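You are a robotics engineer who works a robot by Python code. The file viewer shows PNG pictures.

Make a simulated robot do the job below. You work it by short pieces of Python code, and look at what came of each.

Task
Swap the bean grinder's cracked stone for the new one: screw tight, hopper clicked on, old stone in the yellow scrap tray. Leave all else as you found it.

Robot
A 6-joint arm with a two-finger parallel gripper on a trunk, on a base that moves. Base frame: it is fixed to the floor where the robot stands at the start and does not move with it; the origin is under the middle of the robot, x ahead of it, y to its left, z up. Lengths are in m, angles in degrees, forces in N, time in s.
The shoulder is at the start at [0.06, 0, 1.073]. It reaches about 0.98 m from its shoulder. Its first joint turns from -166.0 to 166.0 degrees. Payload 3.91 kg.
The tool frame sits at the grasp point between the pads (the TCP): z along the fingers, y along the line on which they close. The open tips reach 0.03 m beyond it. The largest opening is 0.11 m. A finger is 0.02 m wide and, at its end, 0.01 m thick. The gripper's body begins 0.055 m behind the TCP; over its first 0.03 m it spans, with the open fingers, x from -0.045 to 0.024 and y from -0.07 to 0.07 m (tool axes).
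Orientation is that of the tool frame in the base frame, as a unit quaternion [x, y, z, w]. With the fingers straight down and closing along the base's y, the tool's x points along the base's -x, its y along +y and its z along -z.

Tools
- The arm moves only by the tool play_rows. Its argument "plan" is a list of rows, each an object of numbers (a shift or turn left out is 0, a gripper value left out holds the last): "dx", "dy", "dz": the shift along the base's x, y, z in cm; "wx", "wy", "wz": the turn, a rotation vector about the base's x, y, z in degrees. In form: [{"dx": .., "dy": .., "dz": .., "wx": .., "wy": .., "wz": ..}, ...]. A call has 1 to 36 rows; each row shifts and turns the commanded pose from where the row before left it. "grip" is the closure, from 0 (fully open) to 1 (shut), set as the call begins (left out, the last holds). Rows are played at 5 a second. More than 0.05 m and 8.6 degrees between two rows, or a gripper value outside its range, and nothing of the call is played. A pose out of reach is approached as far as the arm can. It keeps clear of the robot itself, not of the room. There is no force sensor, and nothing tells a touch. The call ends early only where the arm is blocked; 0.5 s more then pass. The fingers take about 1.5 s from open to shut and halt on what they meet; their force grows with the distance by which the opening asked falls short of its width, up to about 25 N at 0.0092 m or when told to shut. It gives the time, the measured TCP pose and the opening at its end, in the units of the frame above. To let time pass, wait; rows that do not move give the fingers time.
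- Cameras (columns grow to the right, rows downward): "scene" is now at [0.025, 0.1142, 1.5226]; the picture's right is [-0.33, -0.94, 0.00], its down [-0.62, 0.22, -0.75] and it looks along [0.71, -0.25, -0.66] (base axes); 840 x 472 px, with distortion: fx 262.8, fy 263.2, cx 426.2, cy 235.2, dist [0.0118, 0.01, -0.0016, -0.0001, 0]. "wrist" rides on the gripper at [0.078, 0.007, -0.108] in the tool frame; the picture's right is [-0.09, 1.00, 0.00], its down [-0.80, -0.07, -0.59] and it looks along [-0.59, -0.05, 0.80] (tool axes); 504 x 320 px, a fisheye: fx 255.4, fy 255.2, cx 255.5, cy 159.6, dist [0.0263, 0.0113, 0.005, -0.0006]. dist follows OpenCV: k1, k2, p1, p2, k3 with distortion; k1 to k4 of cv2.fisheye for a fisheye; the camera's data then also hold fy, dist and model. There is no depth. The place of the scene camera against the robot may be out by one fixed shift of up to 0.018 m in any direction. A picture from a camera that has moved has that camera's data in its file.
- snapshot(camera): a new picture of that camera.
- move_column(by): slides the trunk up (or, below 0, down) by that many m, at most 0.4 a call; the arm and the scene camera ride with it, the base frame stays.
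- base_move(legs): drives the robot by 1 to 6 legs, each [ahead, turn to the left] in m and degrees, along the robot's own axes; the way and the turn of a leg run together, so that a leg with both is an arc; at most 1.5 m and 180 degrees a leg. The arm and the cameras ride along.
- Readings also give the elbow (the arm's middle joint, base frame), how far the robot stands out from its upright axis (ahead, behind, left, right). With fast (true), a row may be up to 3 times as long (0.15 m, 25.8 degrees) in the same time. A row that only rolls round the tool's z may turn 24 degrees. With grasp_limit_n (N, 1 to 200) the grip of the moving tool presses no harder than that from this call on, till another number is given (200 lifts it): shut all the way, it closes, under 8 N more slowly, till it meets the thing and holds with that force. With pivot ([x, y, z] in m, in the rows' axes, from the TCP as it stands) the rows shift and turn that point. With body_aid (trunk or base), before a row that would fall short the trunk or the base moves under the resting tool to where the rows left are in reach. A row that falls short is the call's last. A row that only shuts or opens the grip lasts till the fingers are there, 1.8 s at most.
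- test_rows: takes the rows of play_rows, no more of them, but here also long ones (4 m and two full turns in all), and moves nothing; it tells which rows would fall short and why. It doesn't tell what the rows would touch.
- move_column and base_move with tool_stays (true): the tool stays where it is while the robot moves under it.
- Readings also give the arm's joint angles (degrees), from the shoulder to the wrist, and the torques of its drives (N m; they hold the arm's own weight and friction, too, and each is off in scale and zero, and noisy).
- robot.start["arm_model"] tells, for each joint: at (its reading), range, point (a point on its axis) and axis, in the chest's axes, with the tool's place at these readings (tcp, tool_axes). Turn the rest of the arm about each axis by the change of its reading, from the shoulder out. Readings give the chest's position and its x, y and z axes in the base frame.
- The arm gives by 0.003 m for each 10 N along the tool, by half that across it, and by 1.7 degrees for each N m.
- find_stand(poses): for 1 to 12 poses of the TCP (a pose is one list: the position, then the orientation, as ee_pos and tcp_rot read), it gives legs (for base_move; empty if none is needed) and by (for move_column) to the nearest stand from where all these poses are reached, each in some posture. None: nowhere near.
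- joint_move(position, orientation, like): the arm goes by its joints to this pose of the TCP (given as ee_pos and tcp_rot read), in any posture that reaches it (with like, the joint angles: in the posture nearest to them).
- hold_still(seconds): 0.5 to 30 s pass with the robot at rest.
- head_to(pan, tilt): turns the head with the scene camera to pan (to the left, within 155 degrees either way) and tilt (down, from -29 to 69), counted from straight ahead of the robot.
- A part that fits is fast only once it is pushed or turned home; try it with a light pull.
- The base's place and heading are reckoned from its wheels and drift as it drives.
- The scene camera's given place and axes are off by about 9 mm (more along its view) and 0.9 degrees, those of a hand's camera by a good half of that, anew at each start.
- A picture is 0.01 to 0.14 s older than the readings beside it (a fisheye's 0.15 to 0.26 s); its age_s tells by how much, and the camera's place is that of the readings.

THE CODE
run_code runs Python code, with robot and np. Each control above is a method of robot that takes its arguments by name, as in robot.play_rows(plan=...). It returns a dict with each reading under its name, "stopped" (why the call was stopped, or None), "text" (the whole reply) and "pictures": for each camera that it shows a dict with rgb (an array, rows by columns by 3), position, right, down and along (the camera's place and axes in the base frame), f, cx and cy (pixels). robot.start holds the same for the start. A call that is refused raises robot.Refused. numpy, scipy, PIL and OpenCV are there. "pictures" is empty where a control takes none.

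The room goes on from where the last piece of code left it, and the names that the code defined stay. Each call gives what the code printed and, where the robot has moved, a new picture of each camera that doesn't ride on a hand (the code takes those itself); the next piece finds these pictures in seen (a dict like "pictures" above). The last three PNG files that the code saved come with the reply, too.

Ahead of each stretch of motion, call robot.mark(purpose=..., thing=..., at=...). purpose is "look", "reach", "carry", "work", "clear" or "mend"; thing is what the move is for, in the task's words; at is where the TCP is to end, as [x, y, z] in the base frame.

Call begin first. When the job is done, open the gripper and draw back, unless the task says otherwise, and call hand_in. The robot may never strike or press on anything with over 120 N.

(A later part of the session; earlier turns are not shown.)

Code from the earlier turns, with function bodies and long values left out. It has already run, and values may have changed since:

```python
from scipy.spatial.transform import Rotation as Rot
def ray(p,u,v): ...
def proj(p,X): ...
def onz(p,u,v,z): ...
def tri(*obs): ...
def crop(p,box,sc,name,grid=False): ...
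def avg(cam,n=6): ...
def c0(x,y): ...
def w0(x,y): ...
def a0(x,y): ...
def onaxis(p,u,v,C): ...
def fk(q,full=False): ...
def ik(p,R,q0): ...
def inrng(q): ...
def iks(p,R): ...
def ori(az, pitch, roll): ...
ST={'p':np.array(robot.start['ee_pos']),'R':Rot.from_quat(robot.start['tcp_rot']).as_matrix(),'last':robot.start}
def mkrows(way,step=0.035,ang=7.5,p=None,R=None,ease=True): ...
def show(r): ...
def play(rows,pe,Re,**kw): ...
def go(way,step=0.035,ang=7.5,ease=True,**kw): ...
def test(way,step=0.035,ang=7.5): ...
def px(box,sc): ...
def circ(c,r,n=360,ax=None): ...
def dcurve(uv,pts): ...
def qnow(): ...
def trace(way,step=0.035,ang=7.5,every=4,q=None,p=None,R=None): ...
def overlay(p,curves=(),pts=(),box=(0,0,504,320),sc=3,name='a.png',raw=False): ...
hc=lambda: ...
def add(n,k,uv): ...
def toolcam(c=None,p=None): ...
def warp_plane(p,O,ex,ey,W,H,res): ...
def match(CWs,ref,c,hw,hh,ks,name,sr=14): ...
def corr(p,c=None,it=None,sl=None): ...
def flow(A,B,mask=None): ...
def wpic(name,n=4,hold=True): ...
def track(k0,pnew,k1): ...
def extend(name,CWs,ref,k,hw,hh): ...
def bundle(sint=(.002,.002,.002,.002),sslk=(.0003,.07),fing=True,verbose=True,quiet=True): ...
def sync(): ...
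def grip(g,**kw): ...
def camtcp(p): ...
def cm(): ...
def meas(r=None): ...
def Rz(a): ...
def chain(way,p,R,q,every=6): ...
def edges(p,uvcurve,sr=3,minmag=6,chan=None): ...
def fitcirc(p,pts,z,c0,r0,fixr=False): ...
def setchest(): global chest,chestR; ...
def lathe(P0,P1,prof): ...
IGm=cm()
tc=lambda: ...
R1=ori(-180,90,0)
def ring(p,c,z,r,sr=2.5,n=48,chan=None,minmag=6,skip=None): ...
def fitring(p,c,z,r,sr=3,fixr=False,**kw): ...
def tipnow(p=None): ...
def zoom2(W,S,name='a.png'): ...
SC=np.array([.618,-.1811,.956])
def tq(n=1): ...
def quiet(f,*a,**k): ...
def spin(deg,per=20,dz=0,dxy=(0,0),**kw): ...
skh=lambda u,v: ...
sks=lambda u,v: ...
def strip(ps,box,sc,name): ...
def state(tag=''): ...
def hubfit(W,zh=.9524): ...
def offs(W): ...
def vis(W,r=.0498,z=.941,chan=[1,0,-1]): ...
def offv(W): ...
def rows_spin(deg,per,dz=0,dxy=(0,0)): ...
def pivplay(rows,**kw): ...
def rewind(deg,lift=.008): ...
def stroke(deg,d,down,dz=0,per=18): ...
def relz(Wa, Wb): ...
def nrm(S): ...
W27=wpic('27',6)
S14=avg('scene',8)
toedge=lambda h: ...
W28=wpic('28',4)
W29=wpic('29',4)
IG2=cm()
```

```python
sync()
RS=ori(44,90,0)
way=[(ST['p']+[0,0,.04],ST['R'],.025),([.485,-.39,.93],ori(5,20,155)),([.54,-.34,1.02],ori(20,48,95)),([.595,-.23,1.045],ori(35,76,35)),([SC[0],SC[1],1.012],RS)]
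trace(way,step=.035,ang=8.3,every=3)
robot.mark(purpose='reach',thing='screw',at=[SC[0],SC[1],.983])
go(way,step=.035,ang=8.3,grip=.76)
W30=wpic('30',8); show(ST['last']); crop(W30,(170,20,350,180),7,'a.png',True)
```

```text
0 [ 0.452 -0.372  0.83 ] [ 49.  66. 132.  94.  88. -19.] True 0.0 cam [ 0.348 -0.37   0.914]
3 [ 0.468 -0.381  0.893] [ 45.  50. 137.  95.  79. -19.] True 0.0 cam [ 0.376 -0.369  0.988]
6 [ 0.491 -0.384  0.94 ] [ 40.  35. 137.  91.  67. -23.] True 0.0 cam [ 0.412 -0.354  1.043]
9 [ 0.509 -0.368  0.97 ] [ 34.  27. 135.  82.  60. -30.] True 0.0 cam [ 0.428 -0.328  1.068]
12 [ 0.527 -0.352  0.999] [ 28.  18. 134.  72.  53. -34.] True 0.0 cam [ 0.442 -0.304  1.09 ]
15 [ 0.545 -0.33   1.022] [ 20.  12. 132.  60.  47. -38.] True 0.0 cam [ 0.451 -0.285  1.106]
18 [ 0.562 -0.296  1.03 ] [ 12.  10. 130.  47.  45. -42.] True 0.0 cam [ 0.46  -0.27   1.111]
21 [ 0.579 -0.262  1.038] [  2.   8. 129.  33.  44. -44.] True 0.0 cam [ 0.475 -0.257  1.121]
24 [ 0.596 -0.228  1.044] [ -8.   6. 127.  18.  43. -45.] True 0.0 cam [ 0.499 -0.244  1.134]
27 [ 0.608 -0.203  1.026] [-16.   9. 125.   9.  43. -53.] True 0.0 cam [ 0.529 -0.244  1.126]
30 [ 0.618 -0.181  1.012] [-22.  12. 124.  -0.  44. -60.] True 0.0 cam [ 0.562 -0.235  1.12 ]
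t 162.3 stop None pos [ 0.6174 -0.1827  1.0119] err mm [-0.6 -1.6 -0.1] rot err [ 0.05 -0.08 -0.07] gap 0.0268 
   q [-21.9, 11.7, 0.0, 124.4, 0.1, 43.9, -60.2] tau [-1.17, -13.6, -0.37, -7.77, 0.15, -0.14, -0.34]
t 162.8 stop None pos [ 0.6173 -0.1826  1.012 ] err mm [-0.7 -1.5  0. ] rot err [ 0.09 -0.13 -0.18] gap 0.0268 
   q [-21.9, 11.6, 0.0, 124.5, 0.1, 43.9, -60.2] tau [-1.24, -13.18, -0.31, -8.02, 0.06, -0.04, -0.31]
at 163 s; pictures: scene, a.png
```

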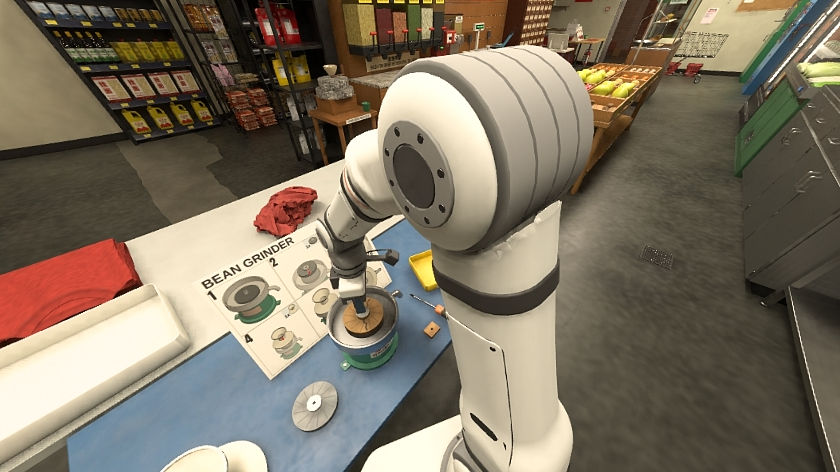

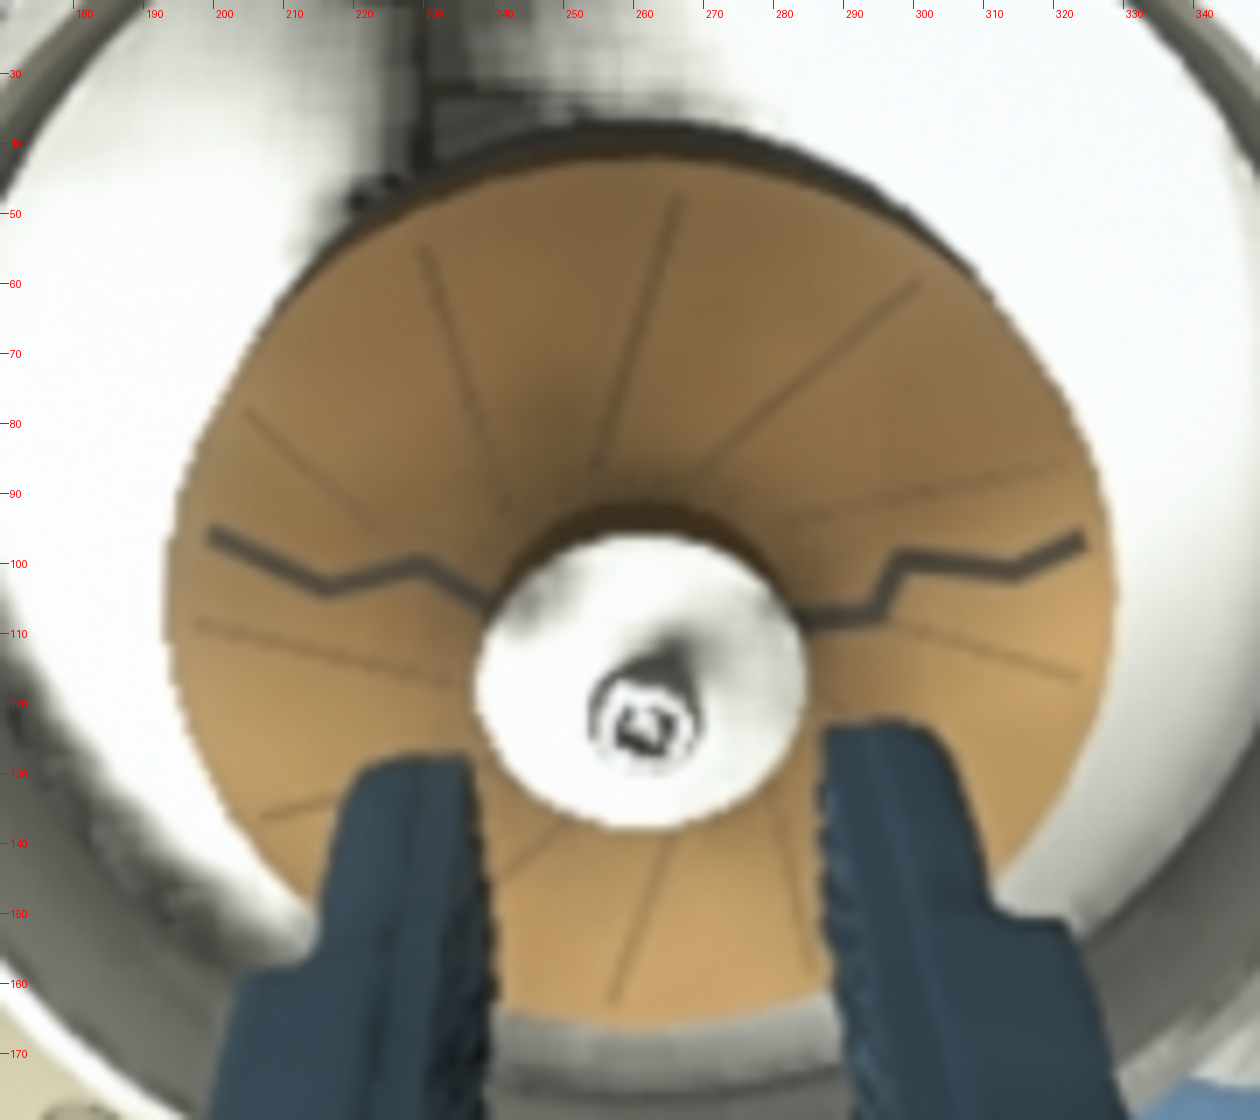

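```python
def ringtool(W,c,z,r,**kw):
    x,m,n=fitring(W,c,z,r,n=160,**kw); q=corr(W); pc,Rc=camtcp(W)
    C=q['position']+(np.array([x[0],x[1],z])-q['position'])*r/x[2]
    return Rc.T@(C-pc),Rc.T@(np.array([x[0],x[1],z])-pc),x,m,n
skf=lambda u,v:v>120 and (212<u<242 or 284<u<315) or v>148 and (u<242 or u>284)
print(*ringtool(W30,SC,.9524,.0161)); print(*ringtool(W30,SC,.941,.0498,chan=[1,0,-1],skip=skf))
w30=px((170,20),7); pc,Rc=camtcp(W30)
for z in (.958,.961): print(z,Rc.T@(onz(corr(W30),*w30(646,728),z)-pc),np.linalg.norm(onz(corr(W30),*w30(588,722),z)-onz(corr(W30),*w30(705,722),z)))
print('finger mid',onz(tc(),*w30(470,757),.0285),onz(tc(),*w30(824,728),.0285))
```

```text
[-0.002  -0.0003  0.0607] [-0.0015 -0.0003  0.0596] [ 0.6187 -0.1817  0.016 ] 0.1 160
[-0.0018 -0.0002  0.0709] [-0.0018 -0.0002  0.071 ] [ 0.6189 -0.1813  0.0498] 0.2 129
0.958 [-0.003  -0.0001  0.054 ] 0.011123059997500505
0.961 [-0.0014 -0.      0.051 ] 0.010901006371021095
finger mid [ 0.0093 -0.0138  0.0285] [0.0094 0.0145 0.0285]
at 163 s; pictures: none, as the robot has not moved
```

```python
def tmove(t,**kw): return go([(ST['p']+ST['R']@np.array(t),None)],**kw)
tmove([-.0018,-.0005,.028],step=.01,grip=.8)
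W31=wpic('31',8); show(ST['last']); crop(W31,(200,80,320,190),9,'a.png',True)
skf2=lambda u,v:v>120 and (212<u<244 or 282<u<315) or v>148 and (u<244 or u>282)
print(*ringtool(W31,[.6188,-.1815],.9524,.0161,skip=skf2)); print(*ringtool(W31,[.6188,-.1815],.941,.0498,chan=[1,0,-1],skip=lambda u,v:v>148 and 190<u<335))
```

```text
t 163.8 stop None pos [ 0.6206 -0.1821  0.9832] err mm [ 0.9 -1.9 -0.8] rot err [ 0.09 -0.1  -0.22] gap 0.022 
   q [-21.9, 14.9, 0.0, 125.6, 0.2, 39.5, -60.2] tau [-1.11, -14.77, 0.03, -7.57, 0.03, -0.06, -0.33]
t 164.3 stop None pos [ 0.6203 -0.1821  0.9835] err mm [ 0.7 -1.9 -0.5] rot err [ 0.08 -0.13 -0.22] gap 0.022 
   q [-21.9, 14.8, 0.0, 125.6, 0.2, 39.6, -60.2] tau [-0.98, -14.24, 0.34, -7.43, 0.06, -0.02, -0.31]
[-0.0019  0.0015  0.0343] [0.     0.0015 0.0311] [ 0.6193 -0.1809  0.0157] 0.11 84
[-0.0009  0.0018  0.0433] [-0.0004  0.0018  0.0425] [ 0.6195 -0.1804  0.0495] 0.17 95
at 164 s; pictures: scene, a.png
```

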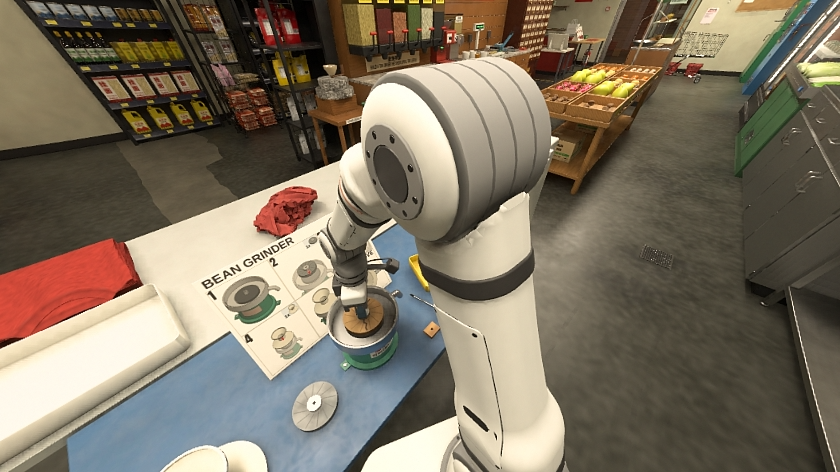

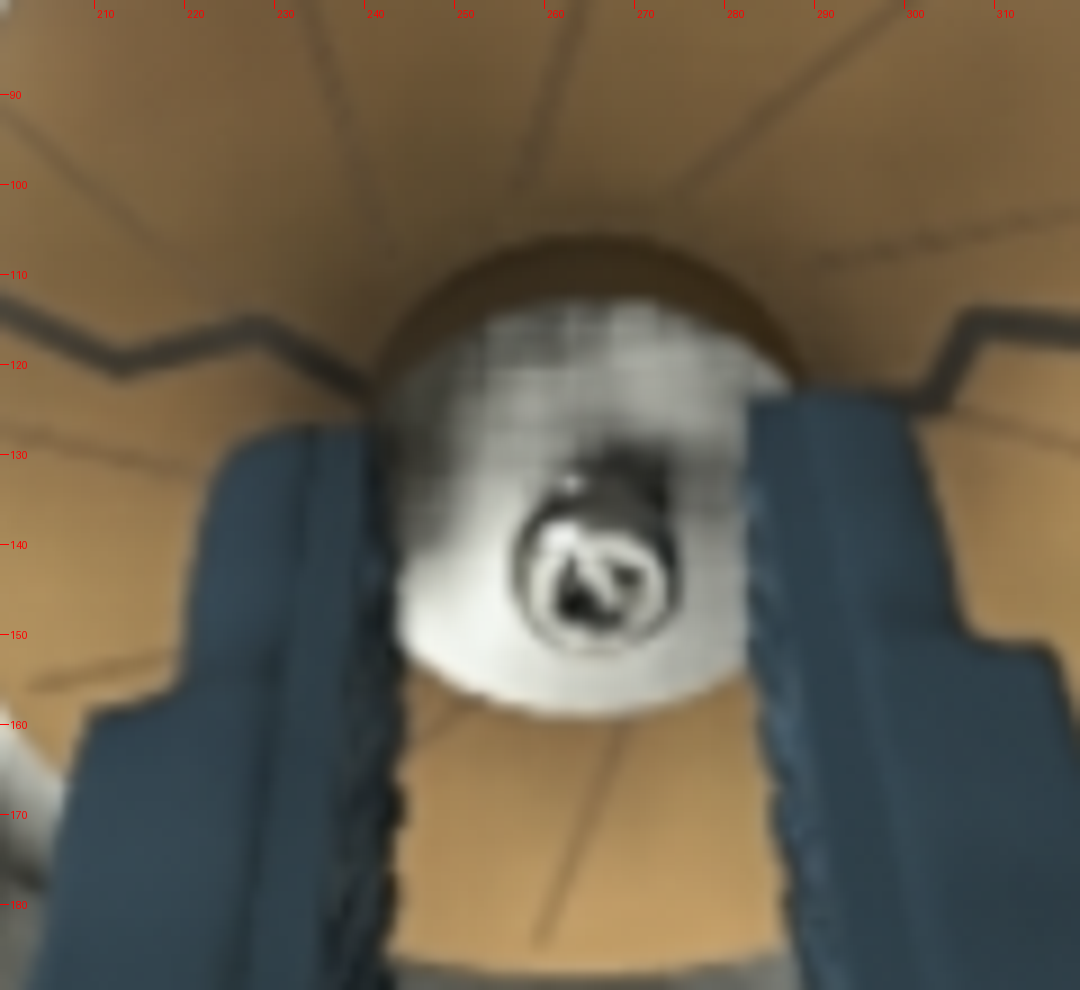

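```python
tmove([0,.0011,.0012])
grip(1.0,grasp_limit_n=12)
W32=wpic('32',8); SGm=cm(); SGc=ST['p'].copy(); print(SGm[0]); crop(W32,(200,80,320,190),6,'a.png',True)
robot.mark(purpose='carry',thing='screw',at=[.4903,-.3054,.842])
go([(ST['p']+[0,0,.008],None,.003),(ST['p']+[0,0,.032],None,.01)],ease=False)
W33=wpic('33',8); show(ST['last']); crop(W33,(200,80,320,190),9,'b.png',True); S15=avg('scene',6); crop(S15,(330,280,400,340),14,'c.png',True)
```

```text
t 164.7 stop None pos [ 0.619  -0.1824  0.9823] err mm [ 0.1 -3.  -0.5] rot err [ 0.09 -0.11 -0.18] gap 0.022 
   q [-21.9, 14.8, 0.0, 125.9, 0.2, 39.3, -60.2] tau [-1.0, -14.51, 0.13, -7.81, 0.02, -0.14, -0.35]
t 166.0 stop None pos [ 0.6182 -0.1805  0.983 ] err mm [-0.6 -1.1  0.2] rot err [ 0.13 -0.05 -0.15] gap 0.0101 
   q [-22.0, 14.8, 0.0, 125.9, 0.1, 39.2, -60.2] tau [-0.5, -13.63, 0.13, -7.91, 0.02, -0.04, -0.37]
[ 0.6181 -0.1805  0.983 ]
t 168.1 stop None pos [ 0.6181 -0.1793  1.0143] err mm [-0.8  0.1 -0.5] rot err [ 0.08 -0.04 -0.14] gap 0.0101 
   q [-22.1, 11.4, 0.0, 124.1, 0.1, 44.4, -60.0] tau [-1.75, -14.06, 0.41, -8.49, 0.07, 0.0, -0.28]
t 168.6 stop None pos [ 0.6181 -0.1792  1.0145] err mm [-0.8  0.2 -0.3] rot err [ 0.09 -0.03 -0.14] gap 0.0101 
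   q [-22.1, 11.4, 0.0, 124.1, 0.1, 44.4, -60.0] tau [-1.16, -12.69, 0.08, -8.01, -0.01, 0.03, -0.28]
at 169 s; pictures: scene, a.png, b.png, c.png
```

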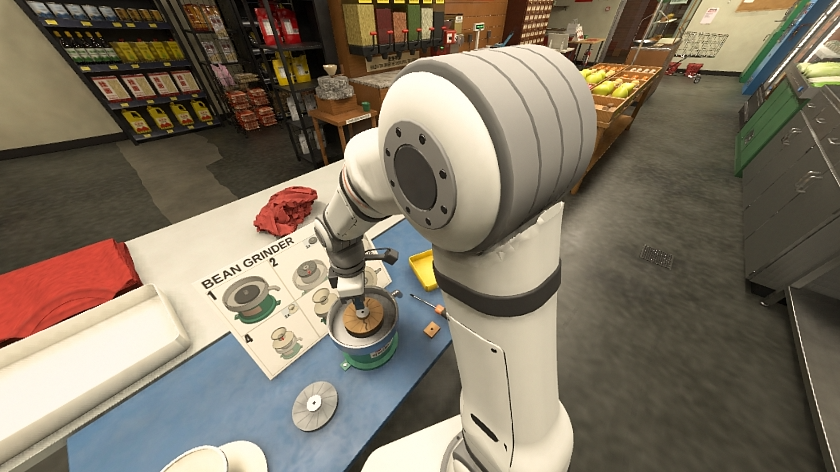

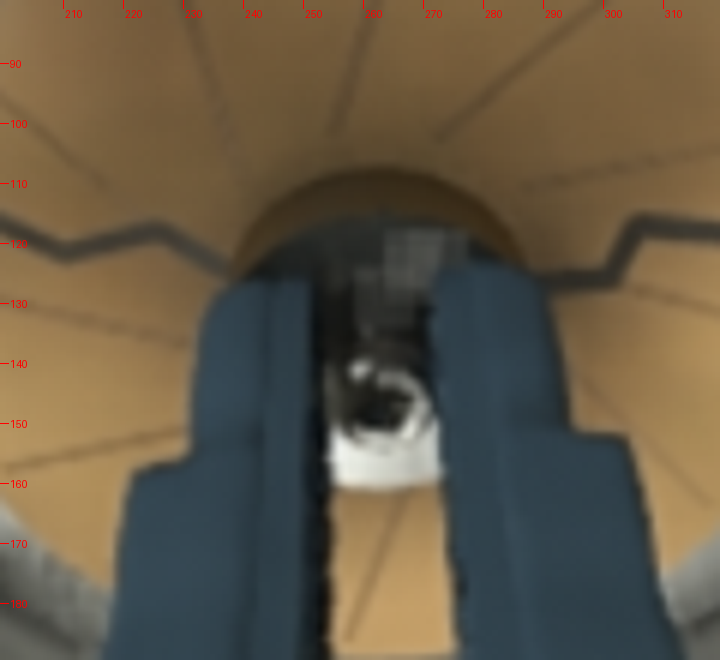

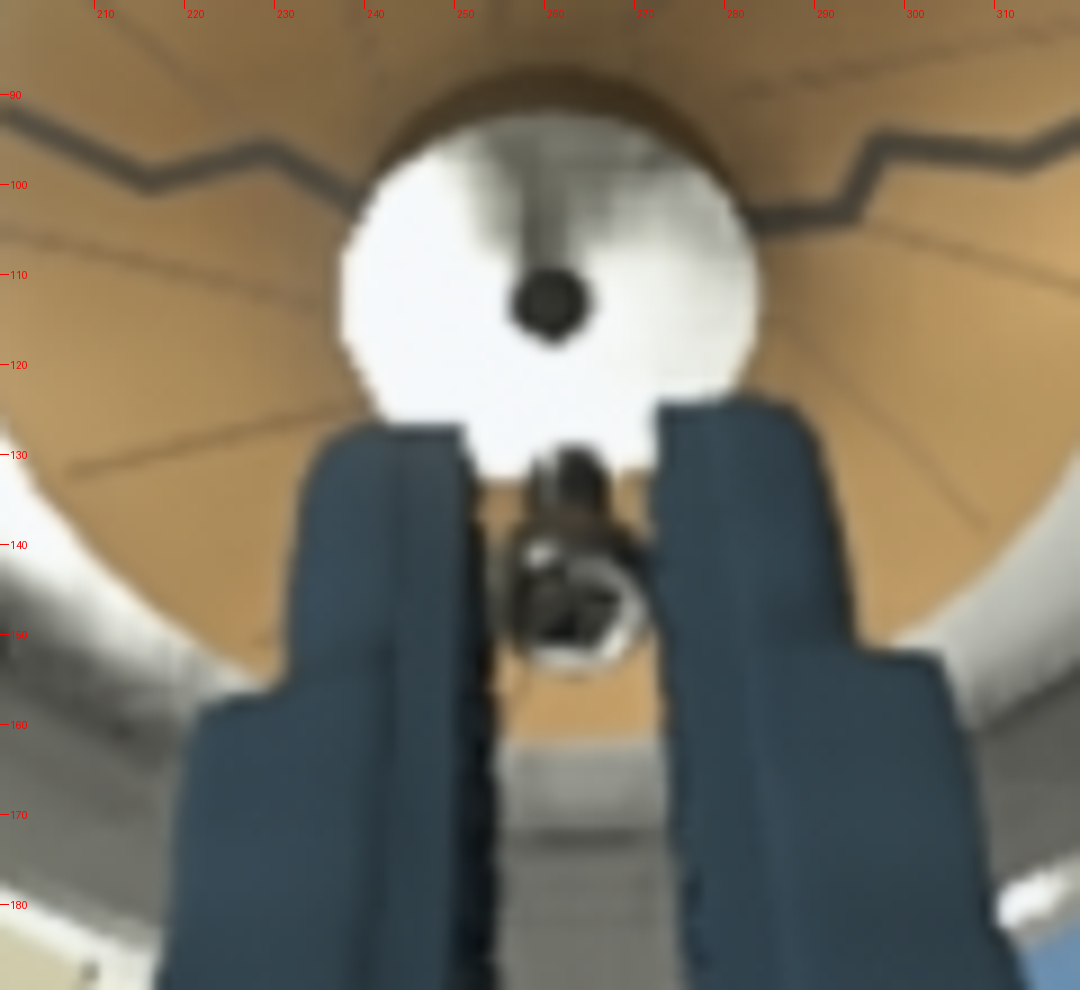

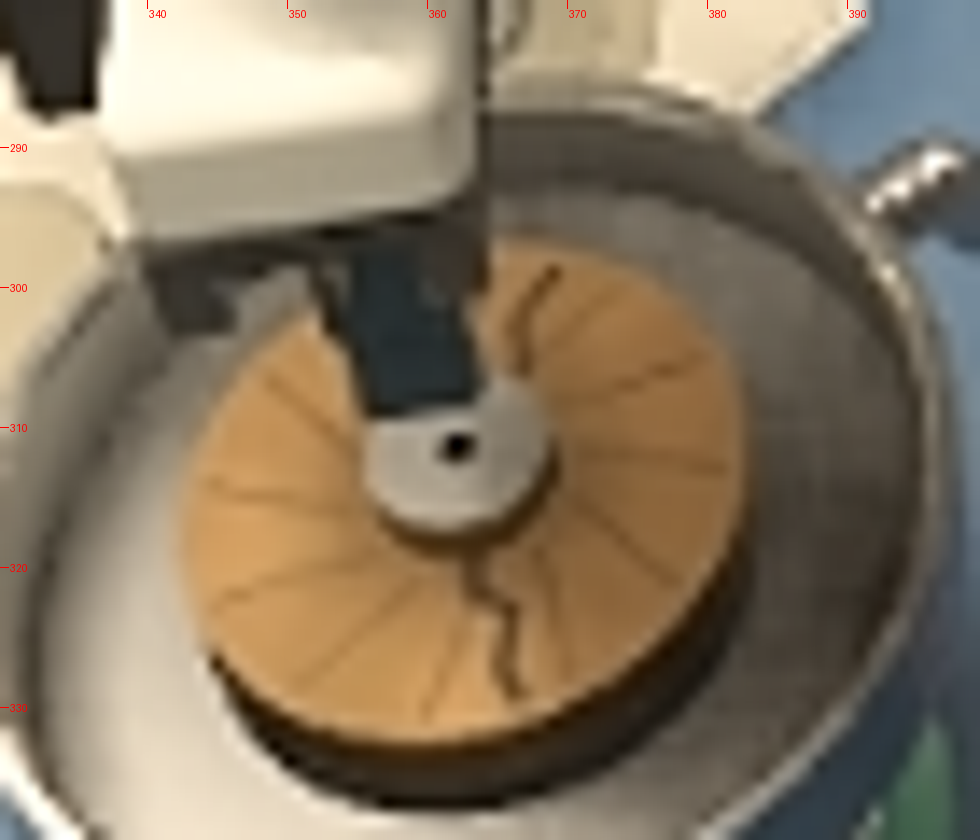

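```python
w33=px((200,80),9); T=tc()
print('stone at grasp',*ringtool(W32,[.6188,-.1815],.941,.0498,chan=[1,0,-1],skip=lambda u,v:v>148 and 190<u<335))
for z in (.021,.023,.025): print('head',z,onz(T,*w33(574,612),z),np.linalg.norm(onz(T,*w33(503,590),z)-onz(T,*w33(648,590),z)))
for z in (.034,.036,.038,.040,.042): print('end edge',z,onz(T,*w33(570,445),z),np.linalg.norm(onz(T,*w33(529,475),z)-onz(T,*w33(609,475),z)))
q=corr(W33); print('hole',onz(q,*w33(551,303),.9524),np.linalg.norm(onz(q,*w33(510,303),.9524)-onz(q,*w33(593,303),.9524)))
BL=np.array([.4903,-.3054,.8105])
way=[([.585,-.215,1.02],None),([.52,-.28,1.0],None),([.49,-.305,.94],None),(BL+[0,0,.058],None,.025)]
trace(way)
go(way,step=.035)
W34=wpic('34',8); show(ST['last']); overlay(W34,[],[BL],box=(200,70,320,190),sc=9,name='a.png')
```

```text
stone at grasp [-0.0013  0.0003  0.0419] [-0.0013  0.0003  0.042 ] [ 0.6189 -0.1793  0.0498] 0.21 94
head 0.021 [-0.0004  0.0002  0.021 ] 0.008843901757620938
head 0.023 [-0.0017  0.0002  0.023 ] 0.008994484134449213
head 0.025 [-0.003   0.0001  0.025 ] 0.00914506651127748
end edge 0.034 [0.004  0.0006 0.034 ] 0.005245342049110813
end edge 0.036 [0.0029 0.0006 0.036 ] 0.005325753453483856
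end edge 0.038 [0.0018 0.0006 0.038 ] 0.005406164857856901
end edge 0.04 [0.0007 0.0005 0.04  ] 0.0054865762622299434
end edge 0.042 [-0.0004  0.0005  0.042 ] 0.005566987666602987
hole [ 0.6178 -0.1799  0.9524] 0.006328893855108323
0 [ 0.608 -0.191  1.016] [-20.  11. 125.  -0.  44. -62.] True 0.0 cam [ 0.552 -0.245  1.124]
4 [ 0.521 -0.279  1.   ] [ -2.   8. 132.  -0.  40. -80.] True 0.0 cam [ 0.465 -0.333  1.108]
8 [ 0.49  -0.305  0.902] [  4.  21. 137.  -0.  22. -86.] True 0.0 cam [ 0.434 -0.359  1.01 ]
10 [ 0.49  -0.305  0.868] [  4.  26. 137.  -0.  17. -86.] True 0.0 cam [ 0.434 -0.36   0.976]
t 171.4 stop None pos [ 0.4899 -0.3063  0.8693] err mm [-0.4 -0.9  0.8] rot err [ 0.08 -0.08 -0.12] gap 0.0101 
   q [4.4, 25.9, 0.0, 137.5, 0.4, 16.6, -86.8] tau [-1.14, -15.81, 0.28, -4.87, 0.0, -0.02, -0.31]
t 171.9 stop None pos [ 0.4899 -0.3063  0.8694] err mm [-0.4 -0.9  0.9] rot err [ 0.08 -0.07 -0.12] gap 0.0101 
   q [4.4, 25.8, 0.0, 137.5, 0.4, 16.6, -86.8] tau [-1.39, -15.29, 0.06, -4.69, 0.03, -0.03, -0.38]
at 172 s; pictures: scene, a.png
```

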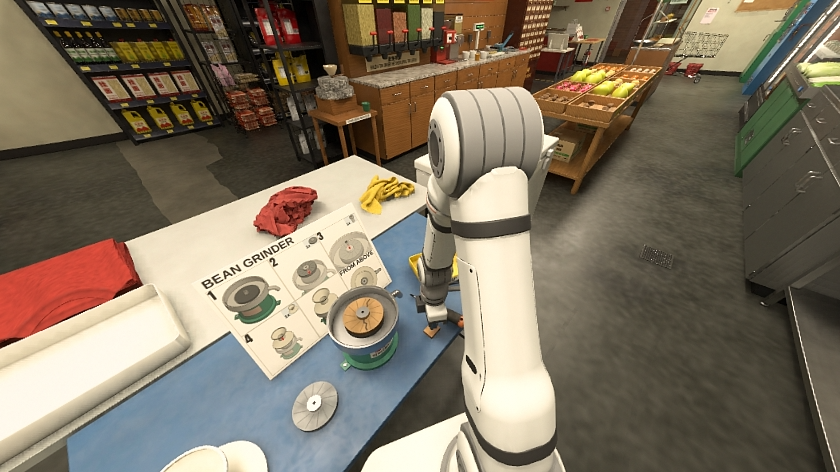

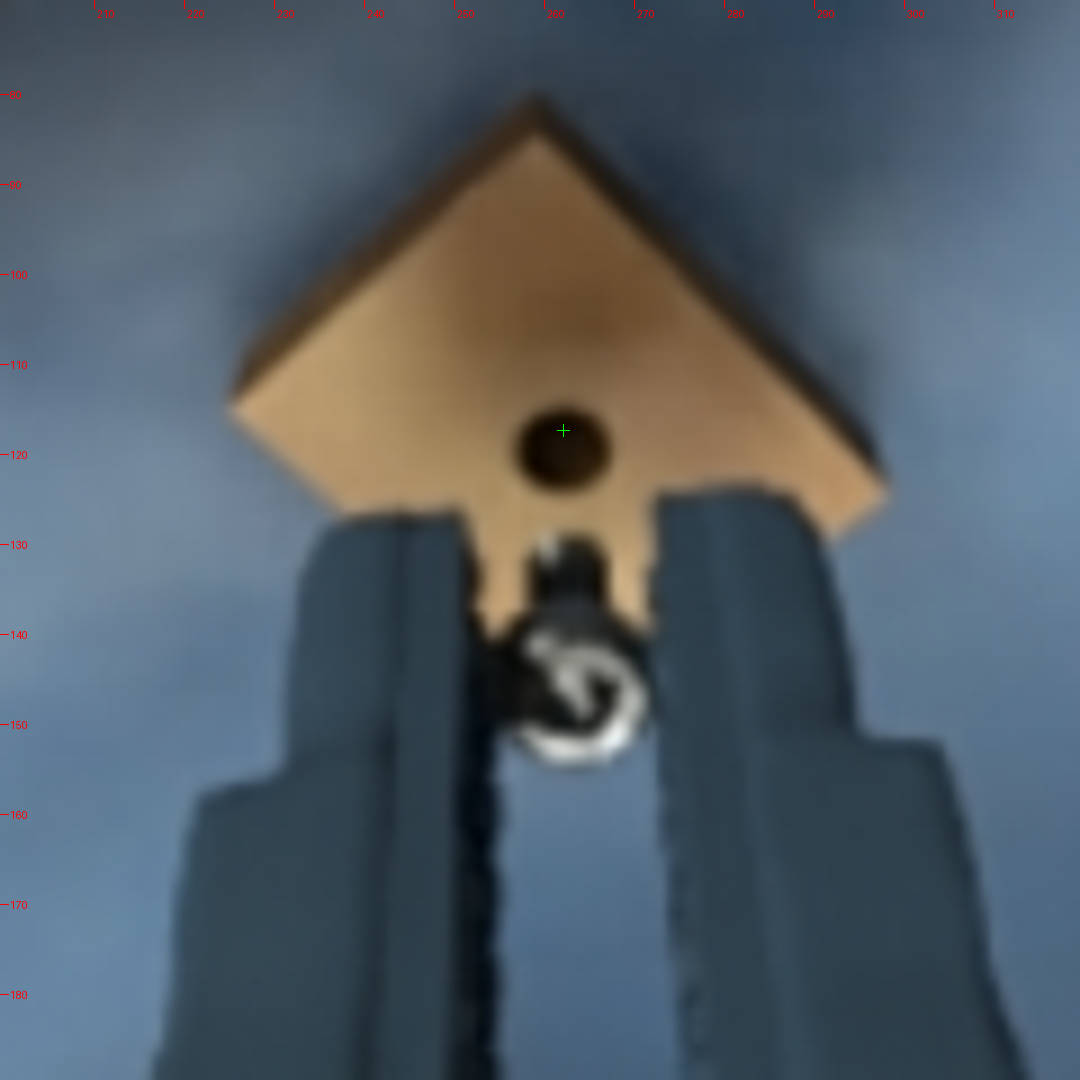

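```python
wb=px((200,70),9); SAX=np.array([-.0013,.0004,.039])
def intool(W,uv,z):
    pc,Rc=camtcp(W); return Rc.T@(onz(corr(W),*uv,z)-pc)
t=intool(W34,wb(564,448),.8105); print(t)
tmove(t-SAX-[0,0,.003],step=.008)
W35=wpic('35',8); show(ST['last']); crop(W35,(235,105,295,165),16,'a.png',True)
```

```text
[-0.0023  0.0003  0.0589]
t 173.0 stop None pos [ 0.4917 -0.3057  0.8529] err mm [ 0.7 -0.9  1.3] rot err [ 0.19 -0.02 -0.22] gap 0.0101 
   q [4.2, 28.5, 0.0, 137.3, 0.4, 14.2, -86.7] tau [-1.2, -15.93, 0.03, -4.55, -0.01, 0.02, -0.34]
t 173.5 stop None pos [ 0.4916 -0.3056  0.8532] err mm [ 0.5 -0.8  1.6] rot err [ 0.18 -0.04 -0.2 ] gap 0.0101 
   q [4.2, 28.4, 0.0, 137.3, 0.5, 14.2, -86.7] tau [-1.21, -15.69, -0.04, -4.34, 0.06, 0.01, -0.3]
at 173 s; pictures: scene, a.png
```

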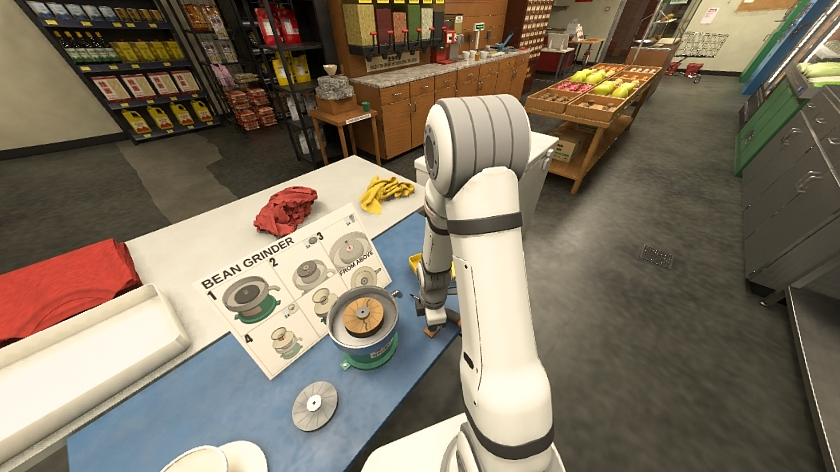

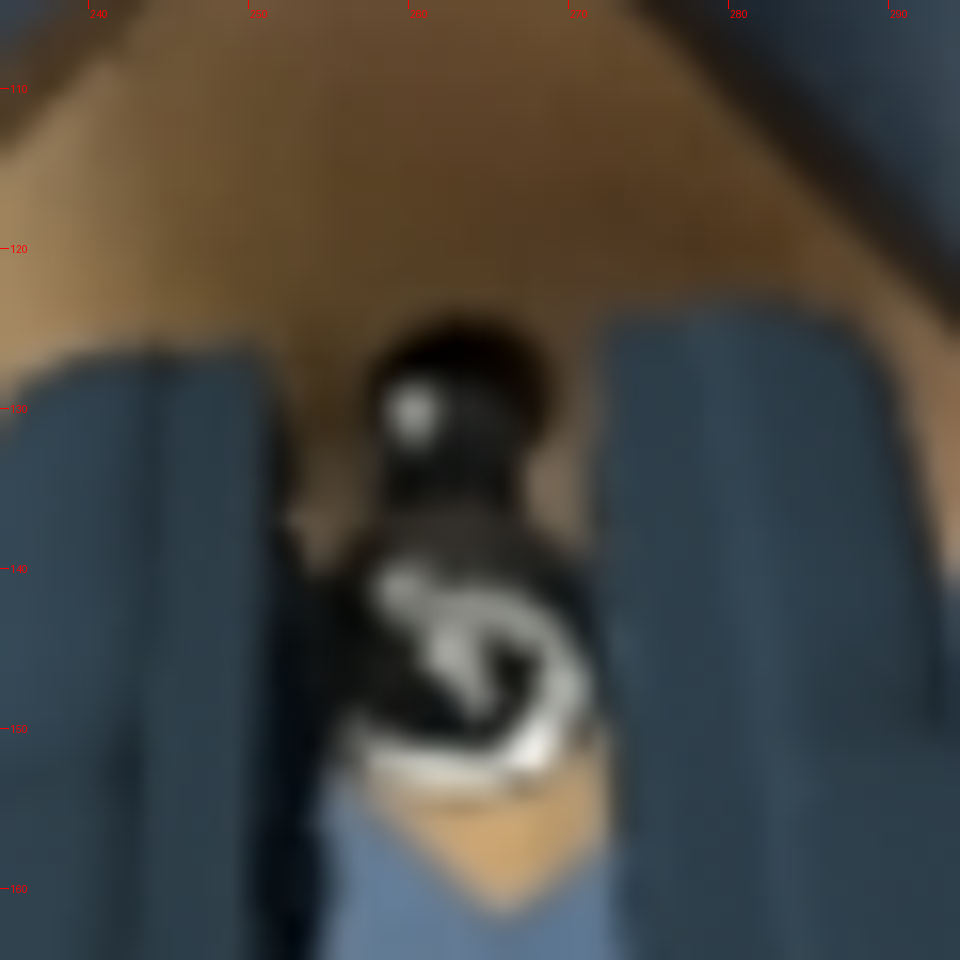

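```python
print(intool(W35,(263.2,129.2),.8105))
tmove([0,.0002,.0115],step=.004)
W36=wpic('36',6); show(ST['last']); crop(W36,(215,95,315,175),10,'a.png',True)
```

```text
[-0.001   0.0007  0.0427]
t 174.5 stop None pos [ 0.4912 -0.3046  0.8418] err mm [0.3 0.  1.6] rot err [ 0.08 -0.09 -0.17] gap 0.0101 
   q [4.2, 30.4, 0.0, 137.1, 0.4, 12.5, -86.6] tau [-1.03, -14.98, 0.54, -4.16, 0.15, 0.12, -0.36]
t 175.0 stop None pos [ 0.4912 -0.3047  0.8418] err mm [ 0.2 -0.1  1.6] rot err [ 0.09 -0.07 -0.17] gap 0.0101 
   q [4.2, 30.4, 0.0, 137.1, 0.4, 12.5, -86.6] tau [-1.15, -15.24, 0.02, -3.71, 0.0, -0.03, -0.34]
at 175 s; pictures: scene, a.png
```

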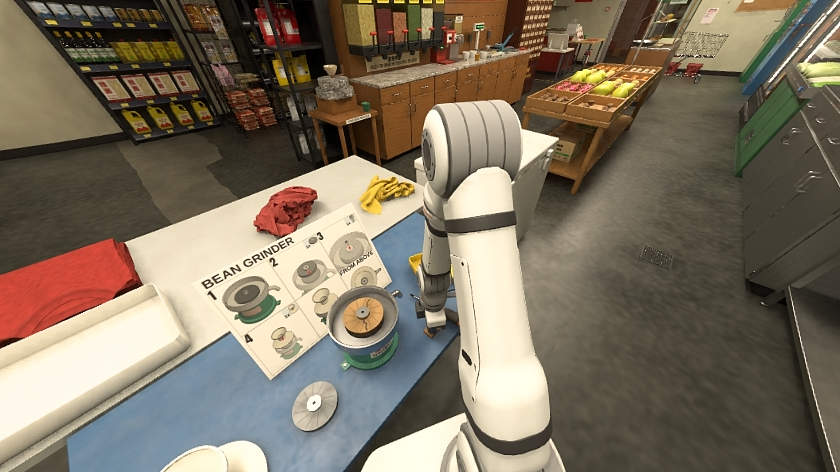

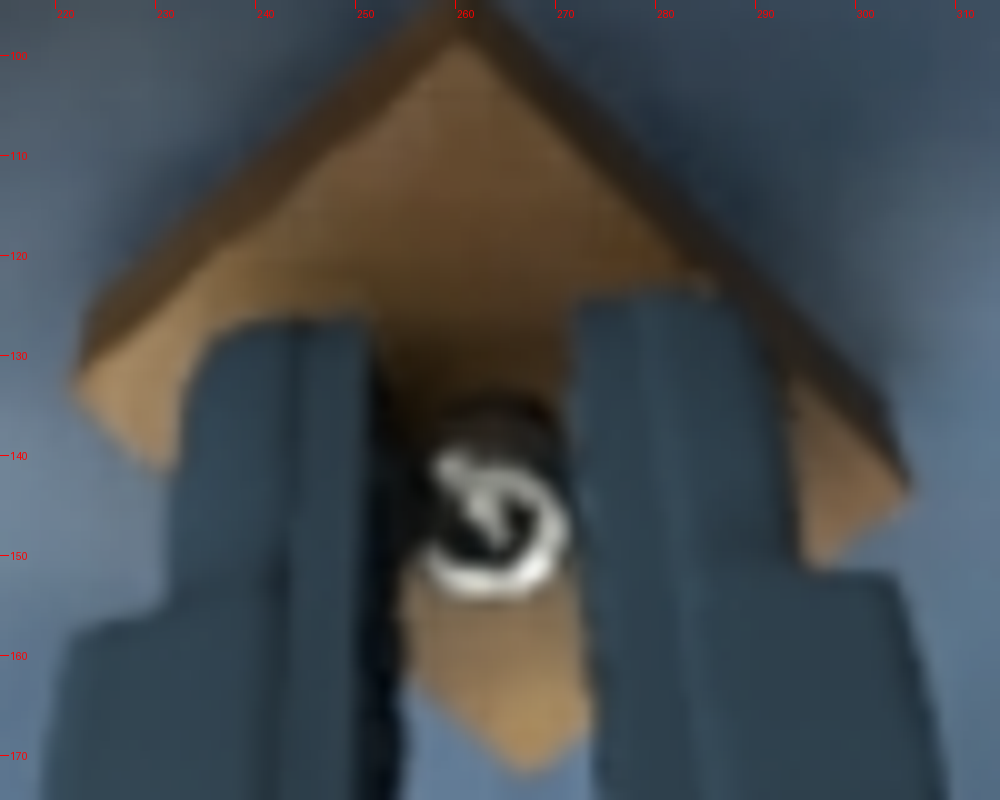

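```python
BGm=cm()
robot.mark(purpose='clear',thing='screw',at=[.49,-.305,.87])
grip(.8,grasp_limit_n=200)
W37=wpic('37',6); crop(W37,(215,95,315,175),10,'a.png',True)
quiet(go,[(ST['p']+[0,0,.025],None)],step=.013)
W38=wpic('38',6,hold=False); crop(W38,(215,75,315,175),10,'b.png',True)
robot.mark(purpose='reach',thing='old stone',at=[.6187,-.181,.971])
way=[([.49,-.305,.94],None),([.52,-.28,1.0],None),([.585,-.215,1.02],None),([.6185,-.1805,1.0],None,.025)]
go(way,step=.04,grip=.55)
W39=wpic('39',6); show(ST['last'])
print(*ringtool(W39,[.6188,-.1805],.9524,.0161)); print(*ringtool(W39,[.6188,-.1805],.941,.0498,chan=[1,0,-1],skip=lambda u,v:v>118 and (u<226 or u>300)))
crop(W39,(170,20,350,200),5,'c.png',True)
```

```text
t 175.7 stop None pos [ 0.4913 -0.3048  0.8418] err mm [ 0.4 -0.1  1.7] rot err [ 0.06 -0.04 -0.17] gap 0.0219 
   q [4.2, 30.4, 0.0, 137.1, 0.2, 12.5, -86.4] tau [-0.8, -15.62, 0.26, -4.03, 0.1, 0.09, -0.4]
t 179.4 stop None pos [ 0.6184 -0.179   1.0014] err mm [-0.1  1.5  1.4] rot err [-0.26  0.07 -0.09] gap 0.0498 
   q [-22.3, 12.7, 0.0, 125.2, -0.3, 42.0, -59.5] tau [-0.32, -13.85, 0.14, -7.89, 0.05, -0.08, -0.32]
t 179.9 stop None pos [ 0.6176 -0.1803  1.0003] err mm [-0.9  0.2  0.3] rot err [-0.1  -0.02 -0.21] gap 0.0498 
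   q [-22.2, 12.7, 0.0, 125.3, -0.2, 41.9, -59.7] tau [-0.59, -14.22, 0.06, -8.0, 0.09, -0.03, -0.34]
[-0.0012 -0.0019  0.0492] [-0.0005 -0.0019  0.0479] [ 0.6193 -0.1814  0.016 ] 0.1 160
[-0.001  -0.0017  0.0592] [-0.0011 -0.0017  0.0593] [ 0.6196 -0.1809  0.0498] 0.19 110
at 180 s; pictures: scene, a.png, b.png, c.png
```

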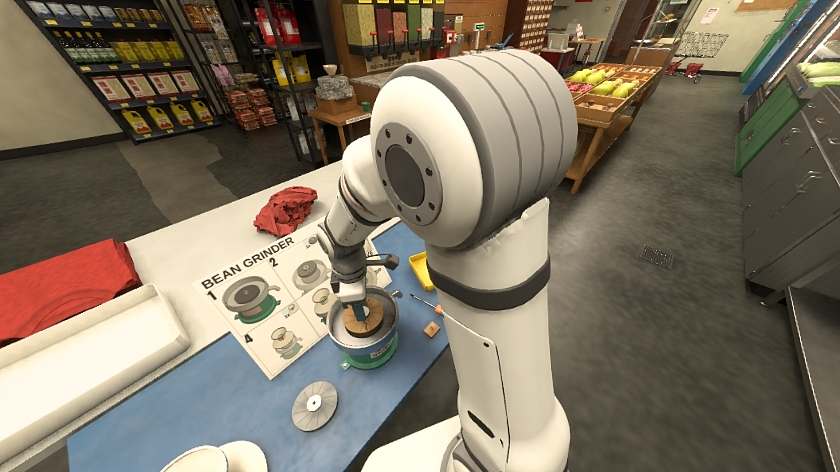

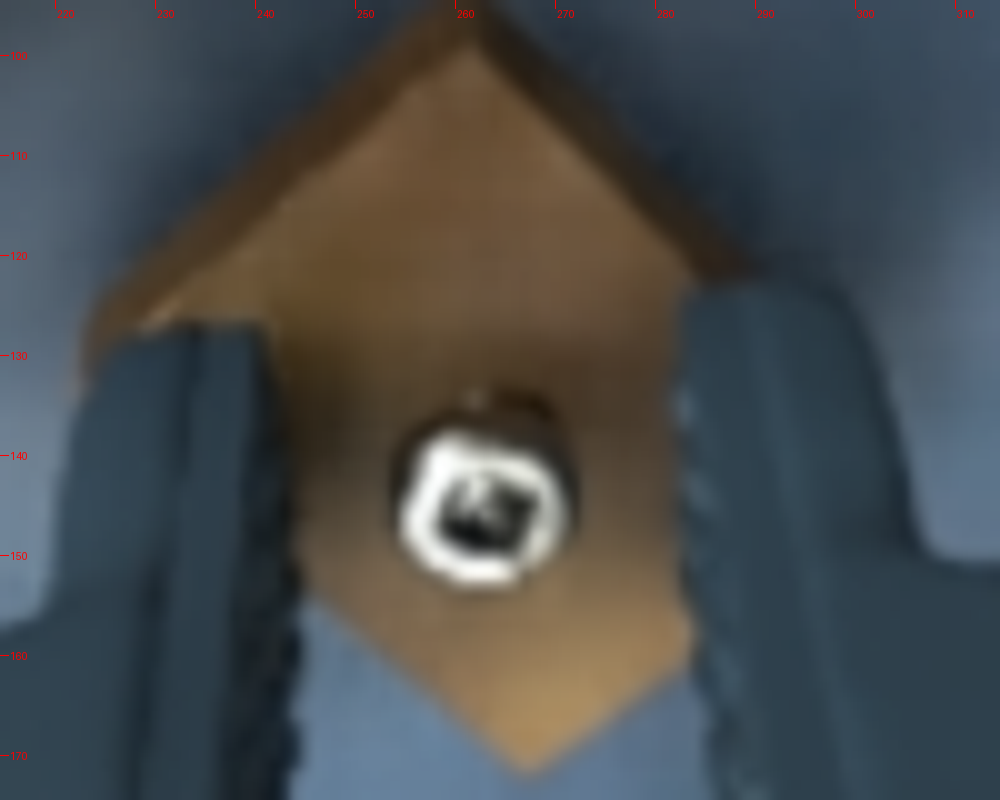

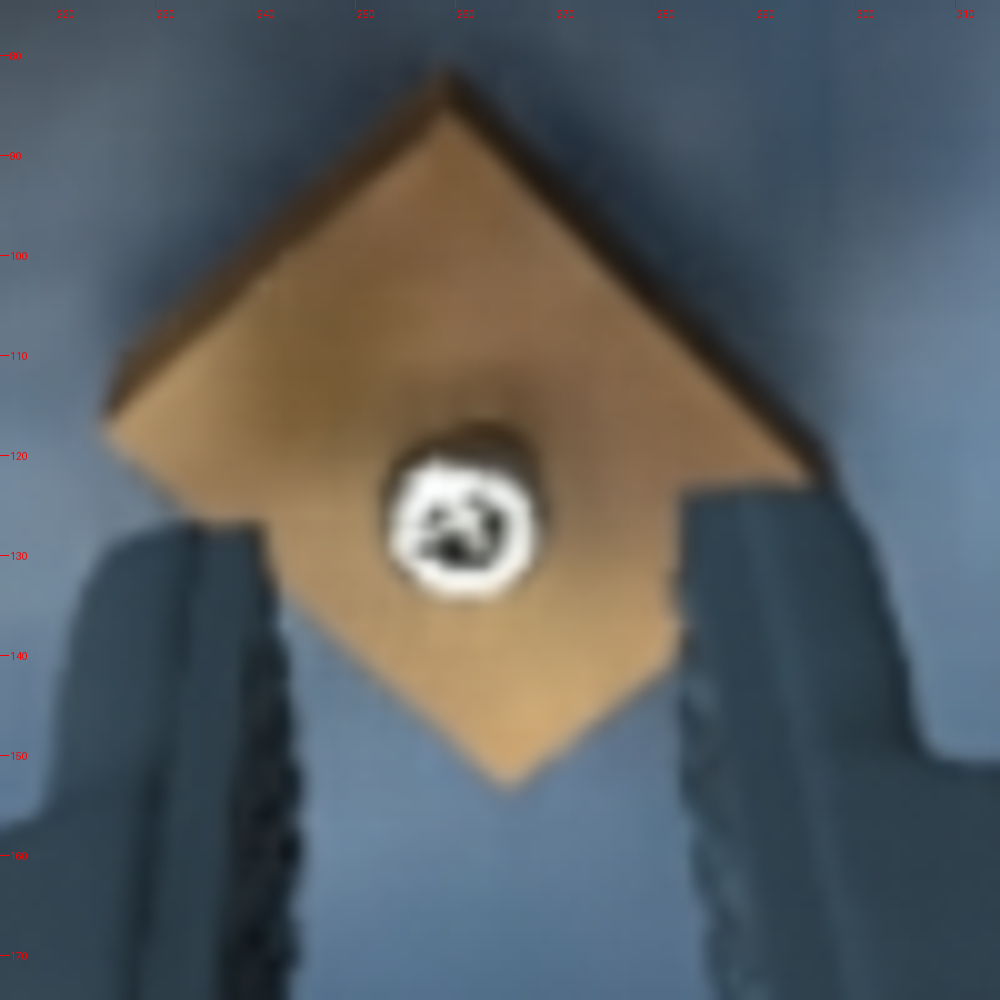

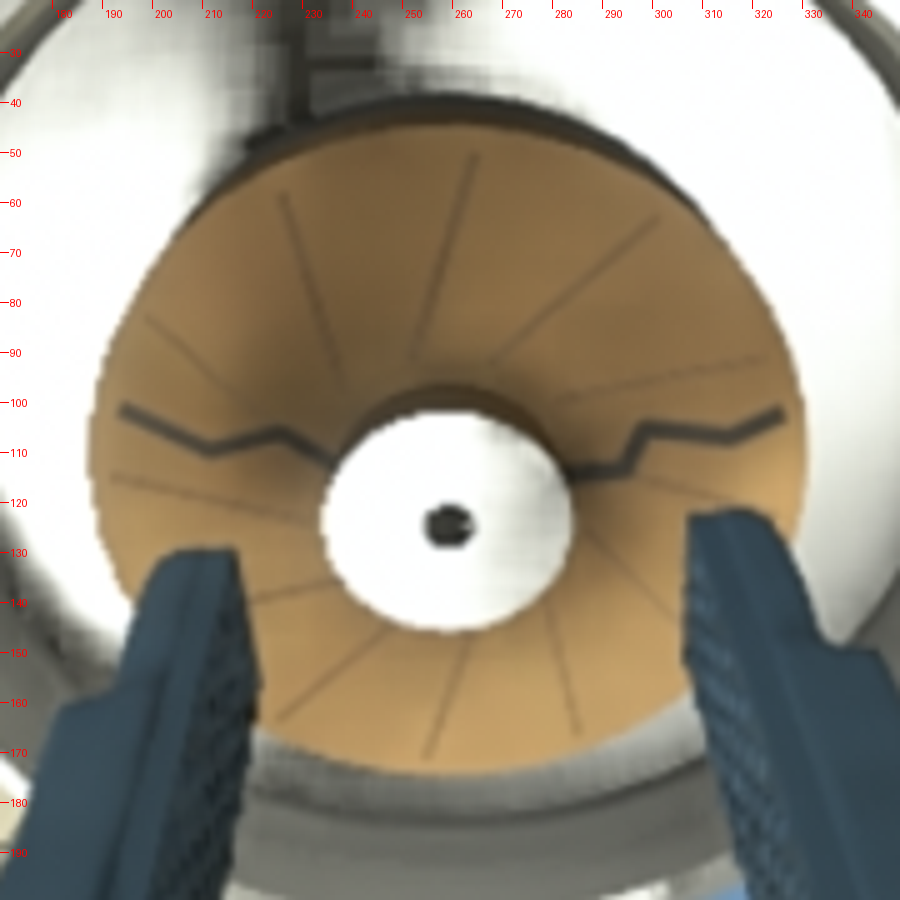

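```python
tmove([-.001,-.0019,.0285],step=.01)
grip(1.0)
W40=wpic('40',6); OGm=cm(); OGc=ST['p'].copy(); print(OGm[0])
sko=lambda u,v:v>145 and 185<u<340
print(*ringtool(W40,[.6188,-.1805],.941,.0498,chan=[1,0,-1],skip=sko)); crop(W40,(160,30,360,220),5,'a.png',True)
robot.mark(purpose='carry',thing='old stone',at=[.595,-.52,.85])
go([(ST['p']+[0,0,.012],None,.003),(ST['p']+[0,0,.05],None,.012)],ease=False)
W41=wpic('41',6); show(ST['last']); crop(W41,(160,0,360,220),5,'b.png',True); S16=avg('scene',6); crop(S16,(320,260,410,350),11,'c.png',True)
```

```text
t 181.1 stop None pos [ 0.62   -0.1795  0.9735] err mm [-0.5  1.7  2. ] rot err [ 0.01 -0.14 -0.18] gap 0.0498 
   q [-22.2, 16.1, 0.0, 126.2, -0.1, 37.5, -59.7] tau [-0.6, -14.15, 0.12, -6.21, 0.06, 0.22, -0.37]
t 181.9 stop None pos [ 0.6201 -0.1806  0.973 ] err mm [-0.5  0.6  1.5] rot err [ 0.09  0.04 -0.26] gap 0.0316 
   q [-22.1, 16.2, 0.0, 126.1, 0.0, 37.7, -59.9] tau [-1.39, -14.59, -0.2, -6.95, -0.02, -0.2, -0.3]
[ 0.6201 -0.1806  0.973 ]
[0.0001 0.0002 0.0313] [-0.0003  0.0002  0.032 ] [ 0.6201 -0.1802  0.0501] 0.19 92
t 184.5 stop None pos [ 0.6215 -0.1823  1.0218] err mm [ 1.  -1.1  0.3] rot err [ 0.01  0.13 -0.18] gap 0.0316 
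   q [-22.0, 11.1, 0.0, 123.3, 0.0, 45.7, -60.1] tau [-1.39, -14.46, 0.13, -9.46, 0.0, -0.09, -0.35]
t 185.0 stop None pos [ 0.6212 -0.1822  1.0218] err mm [ 0.7 -1.   0.3] rot err [ 0.01  0.08 -0.18] gap 0.0316 
   q [-22.0, 11.1, 0.0, 123.3, 0.0, 45.7, -60.1] tau [-1.16, -14.35, -0.4, -9.23, 0.0, 0.02, -0.31]
at 185 s; pictures: scene, a.png, b.png, c.png
```

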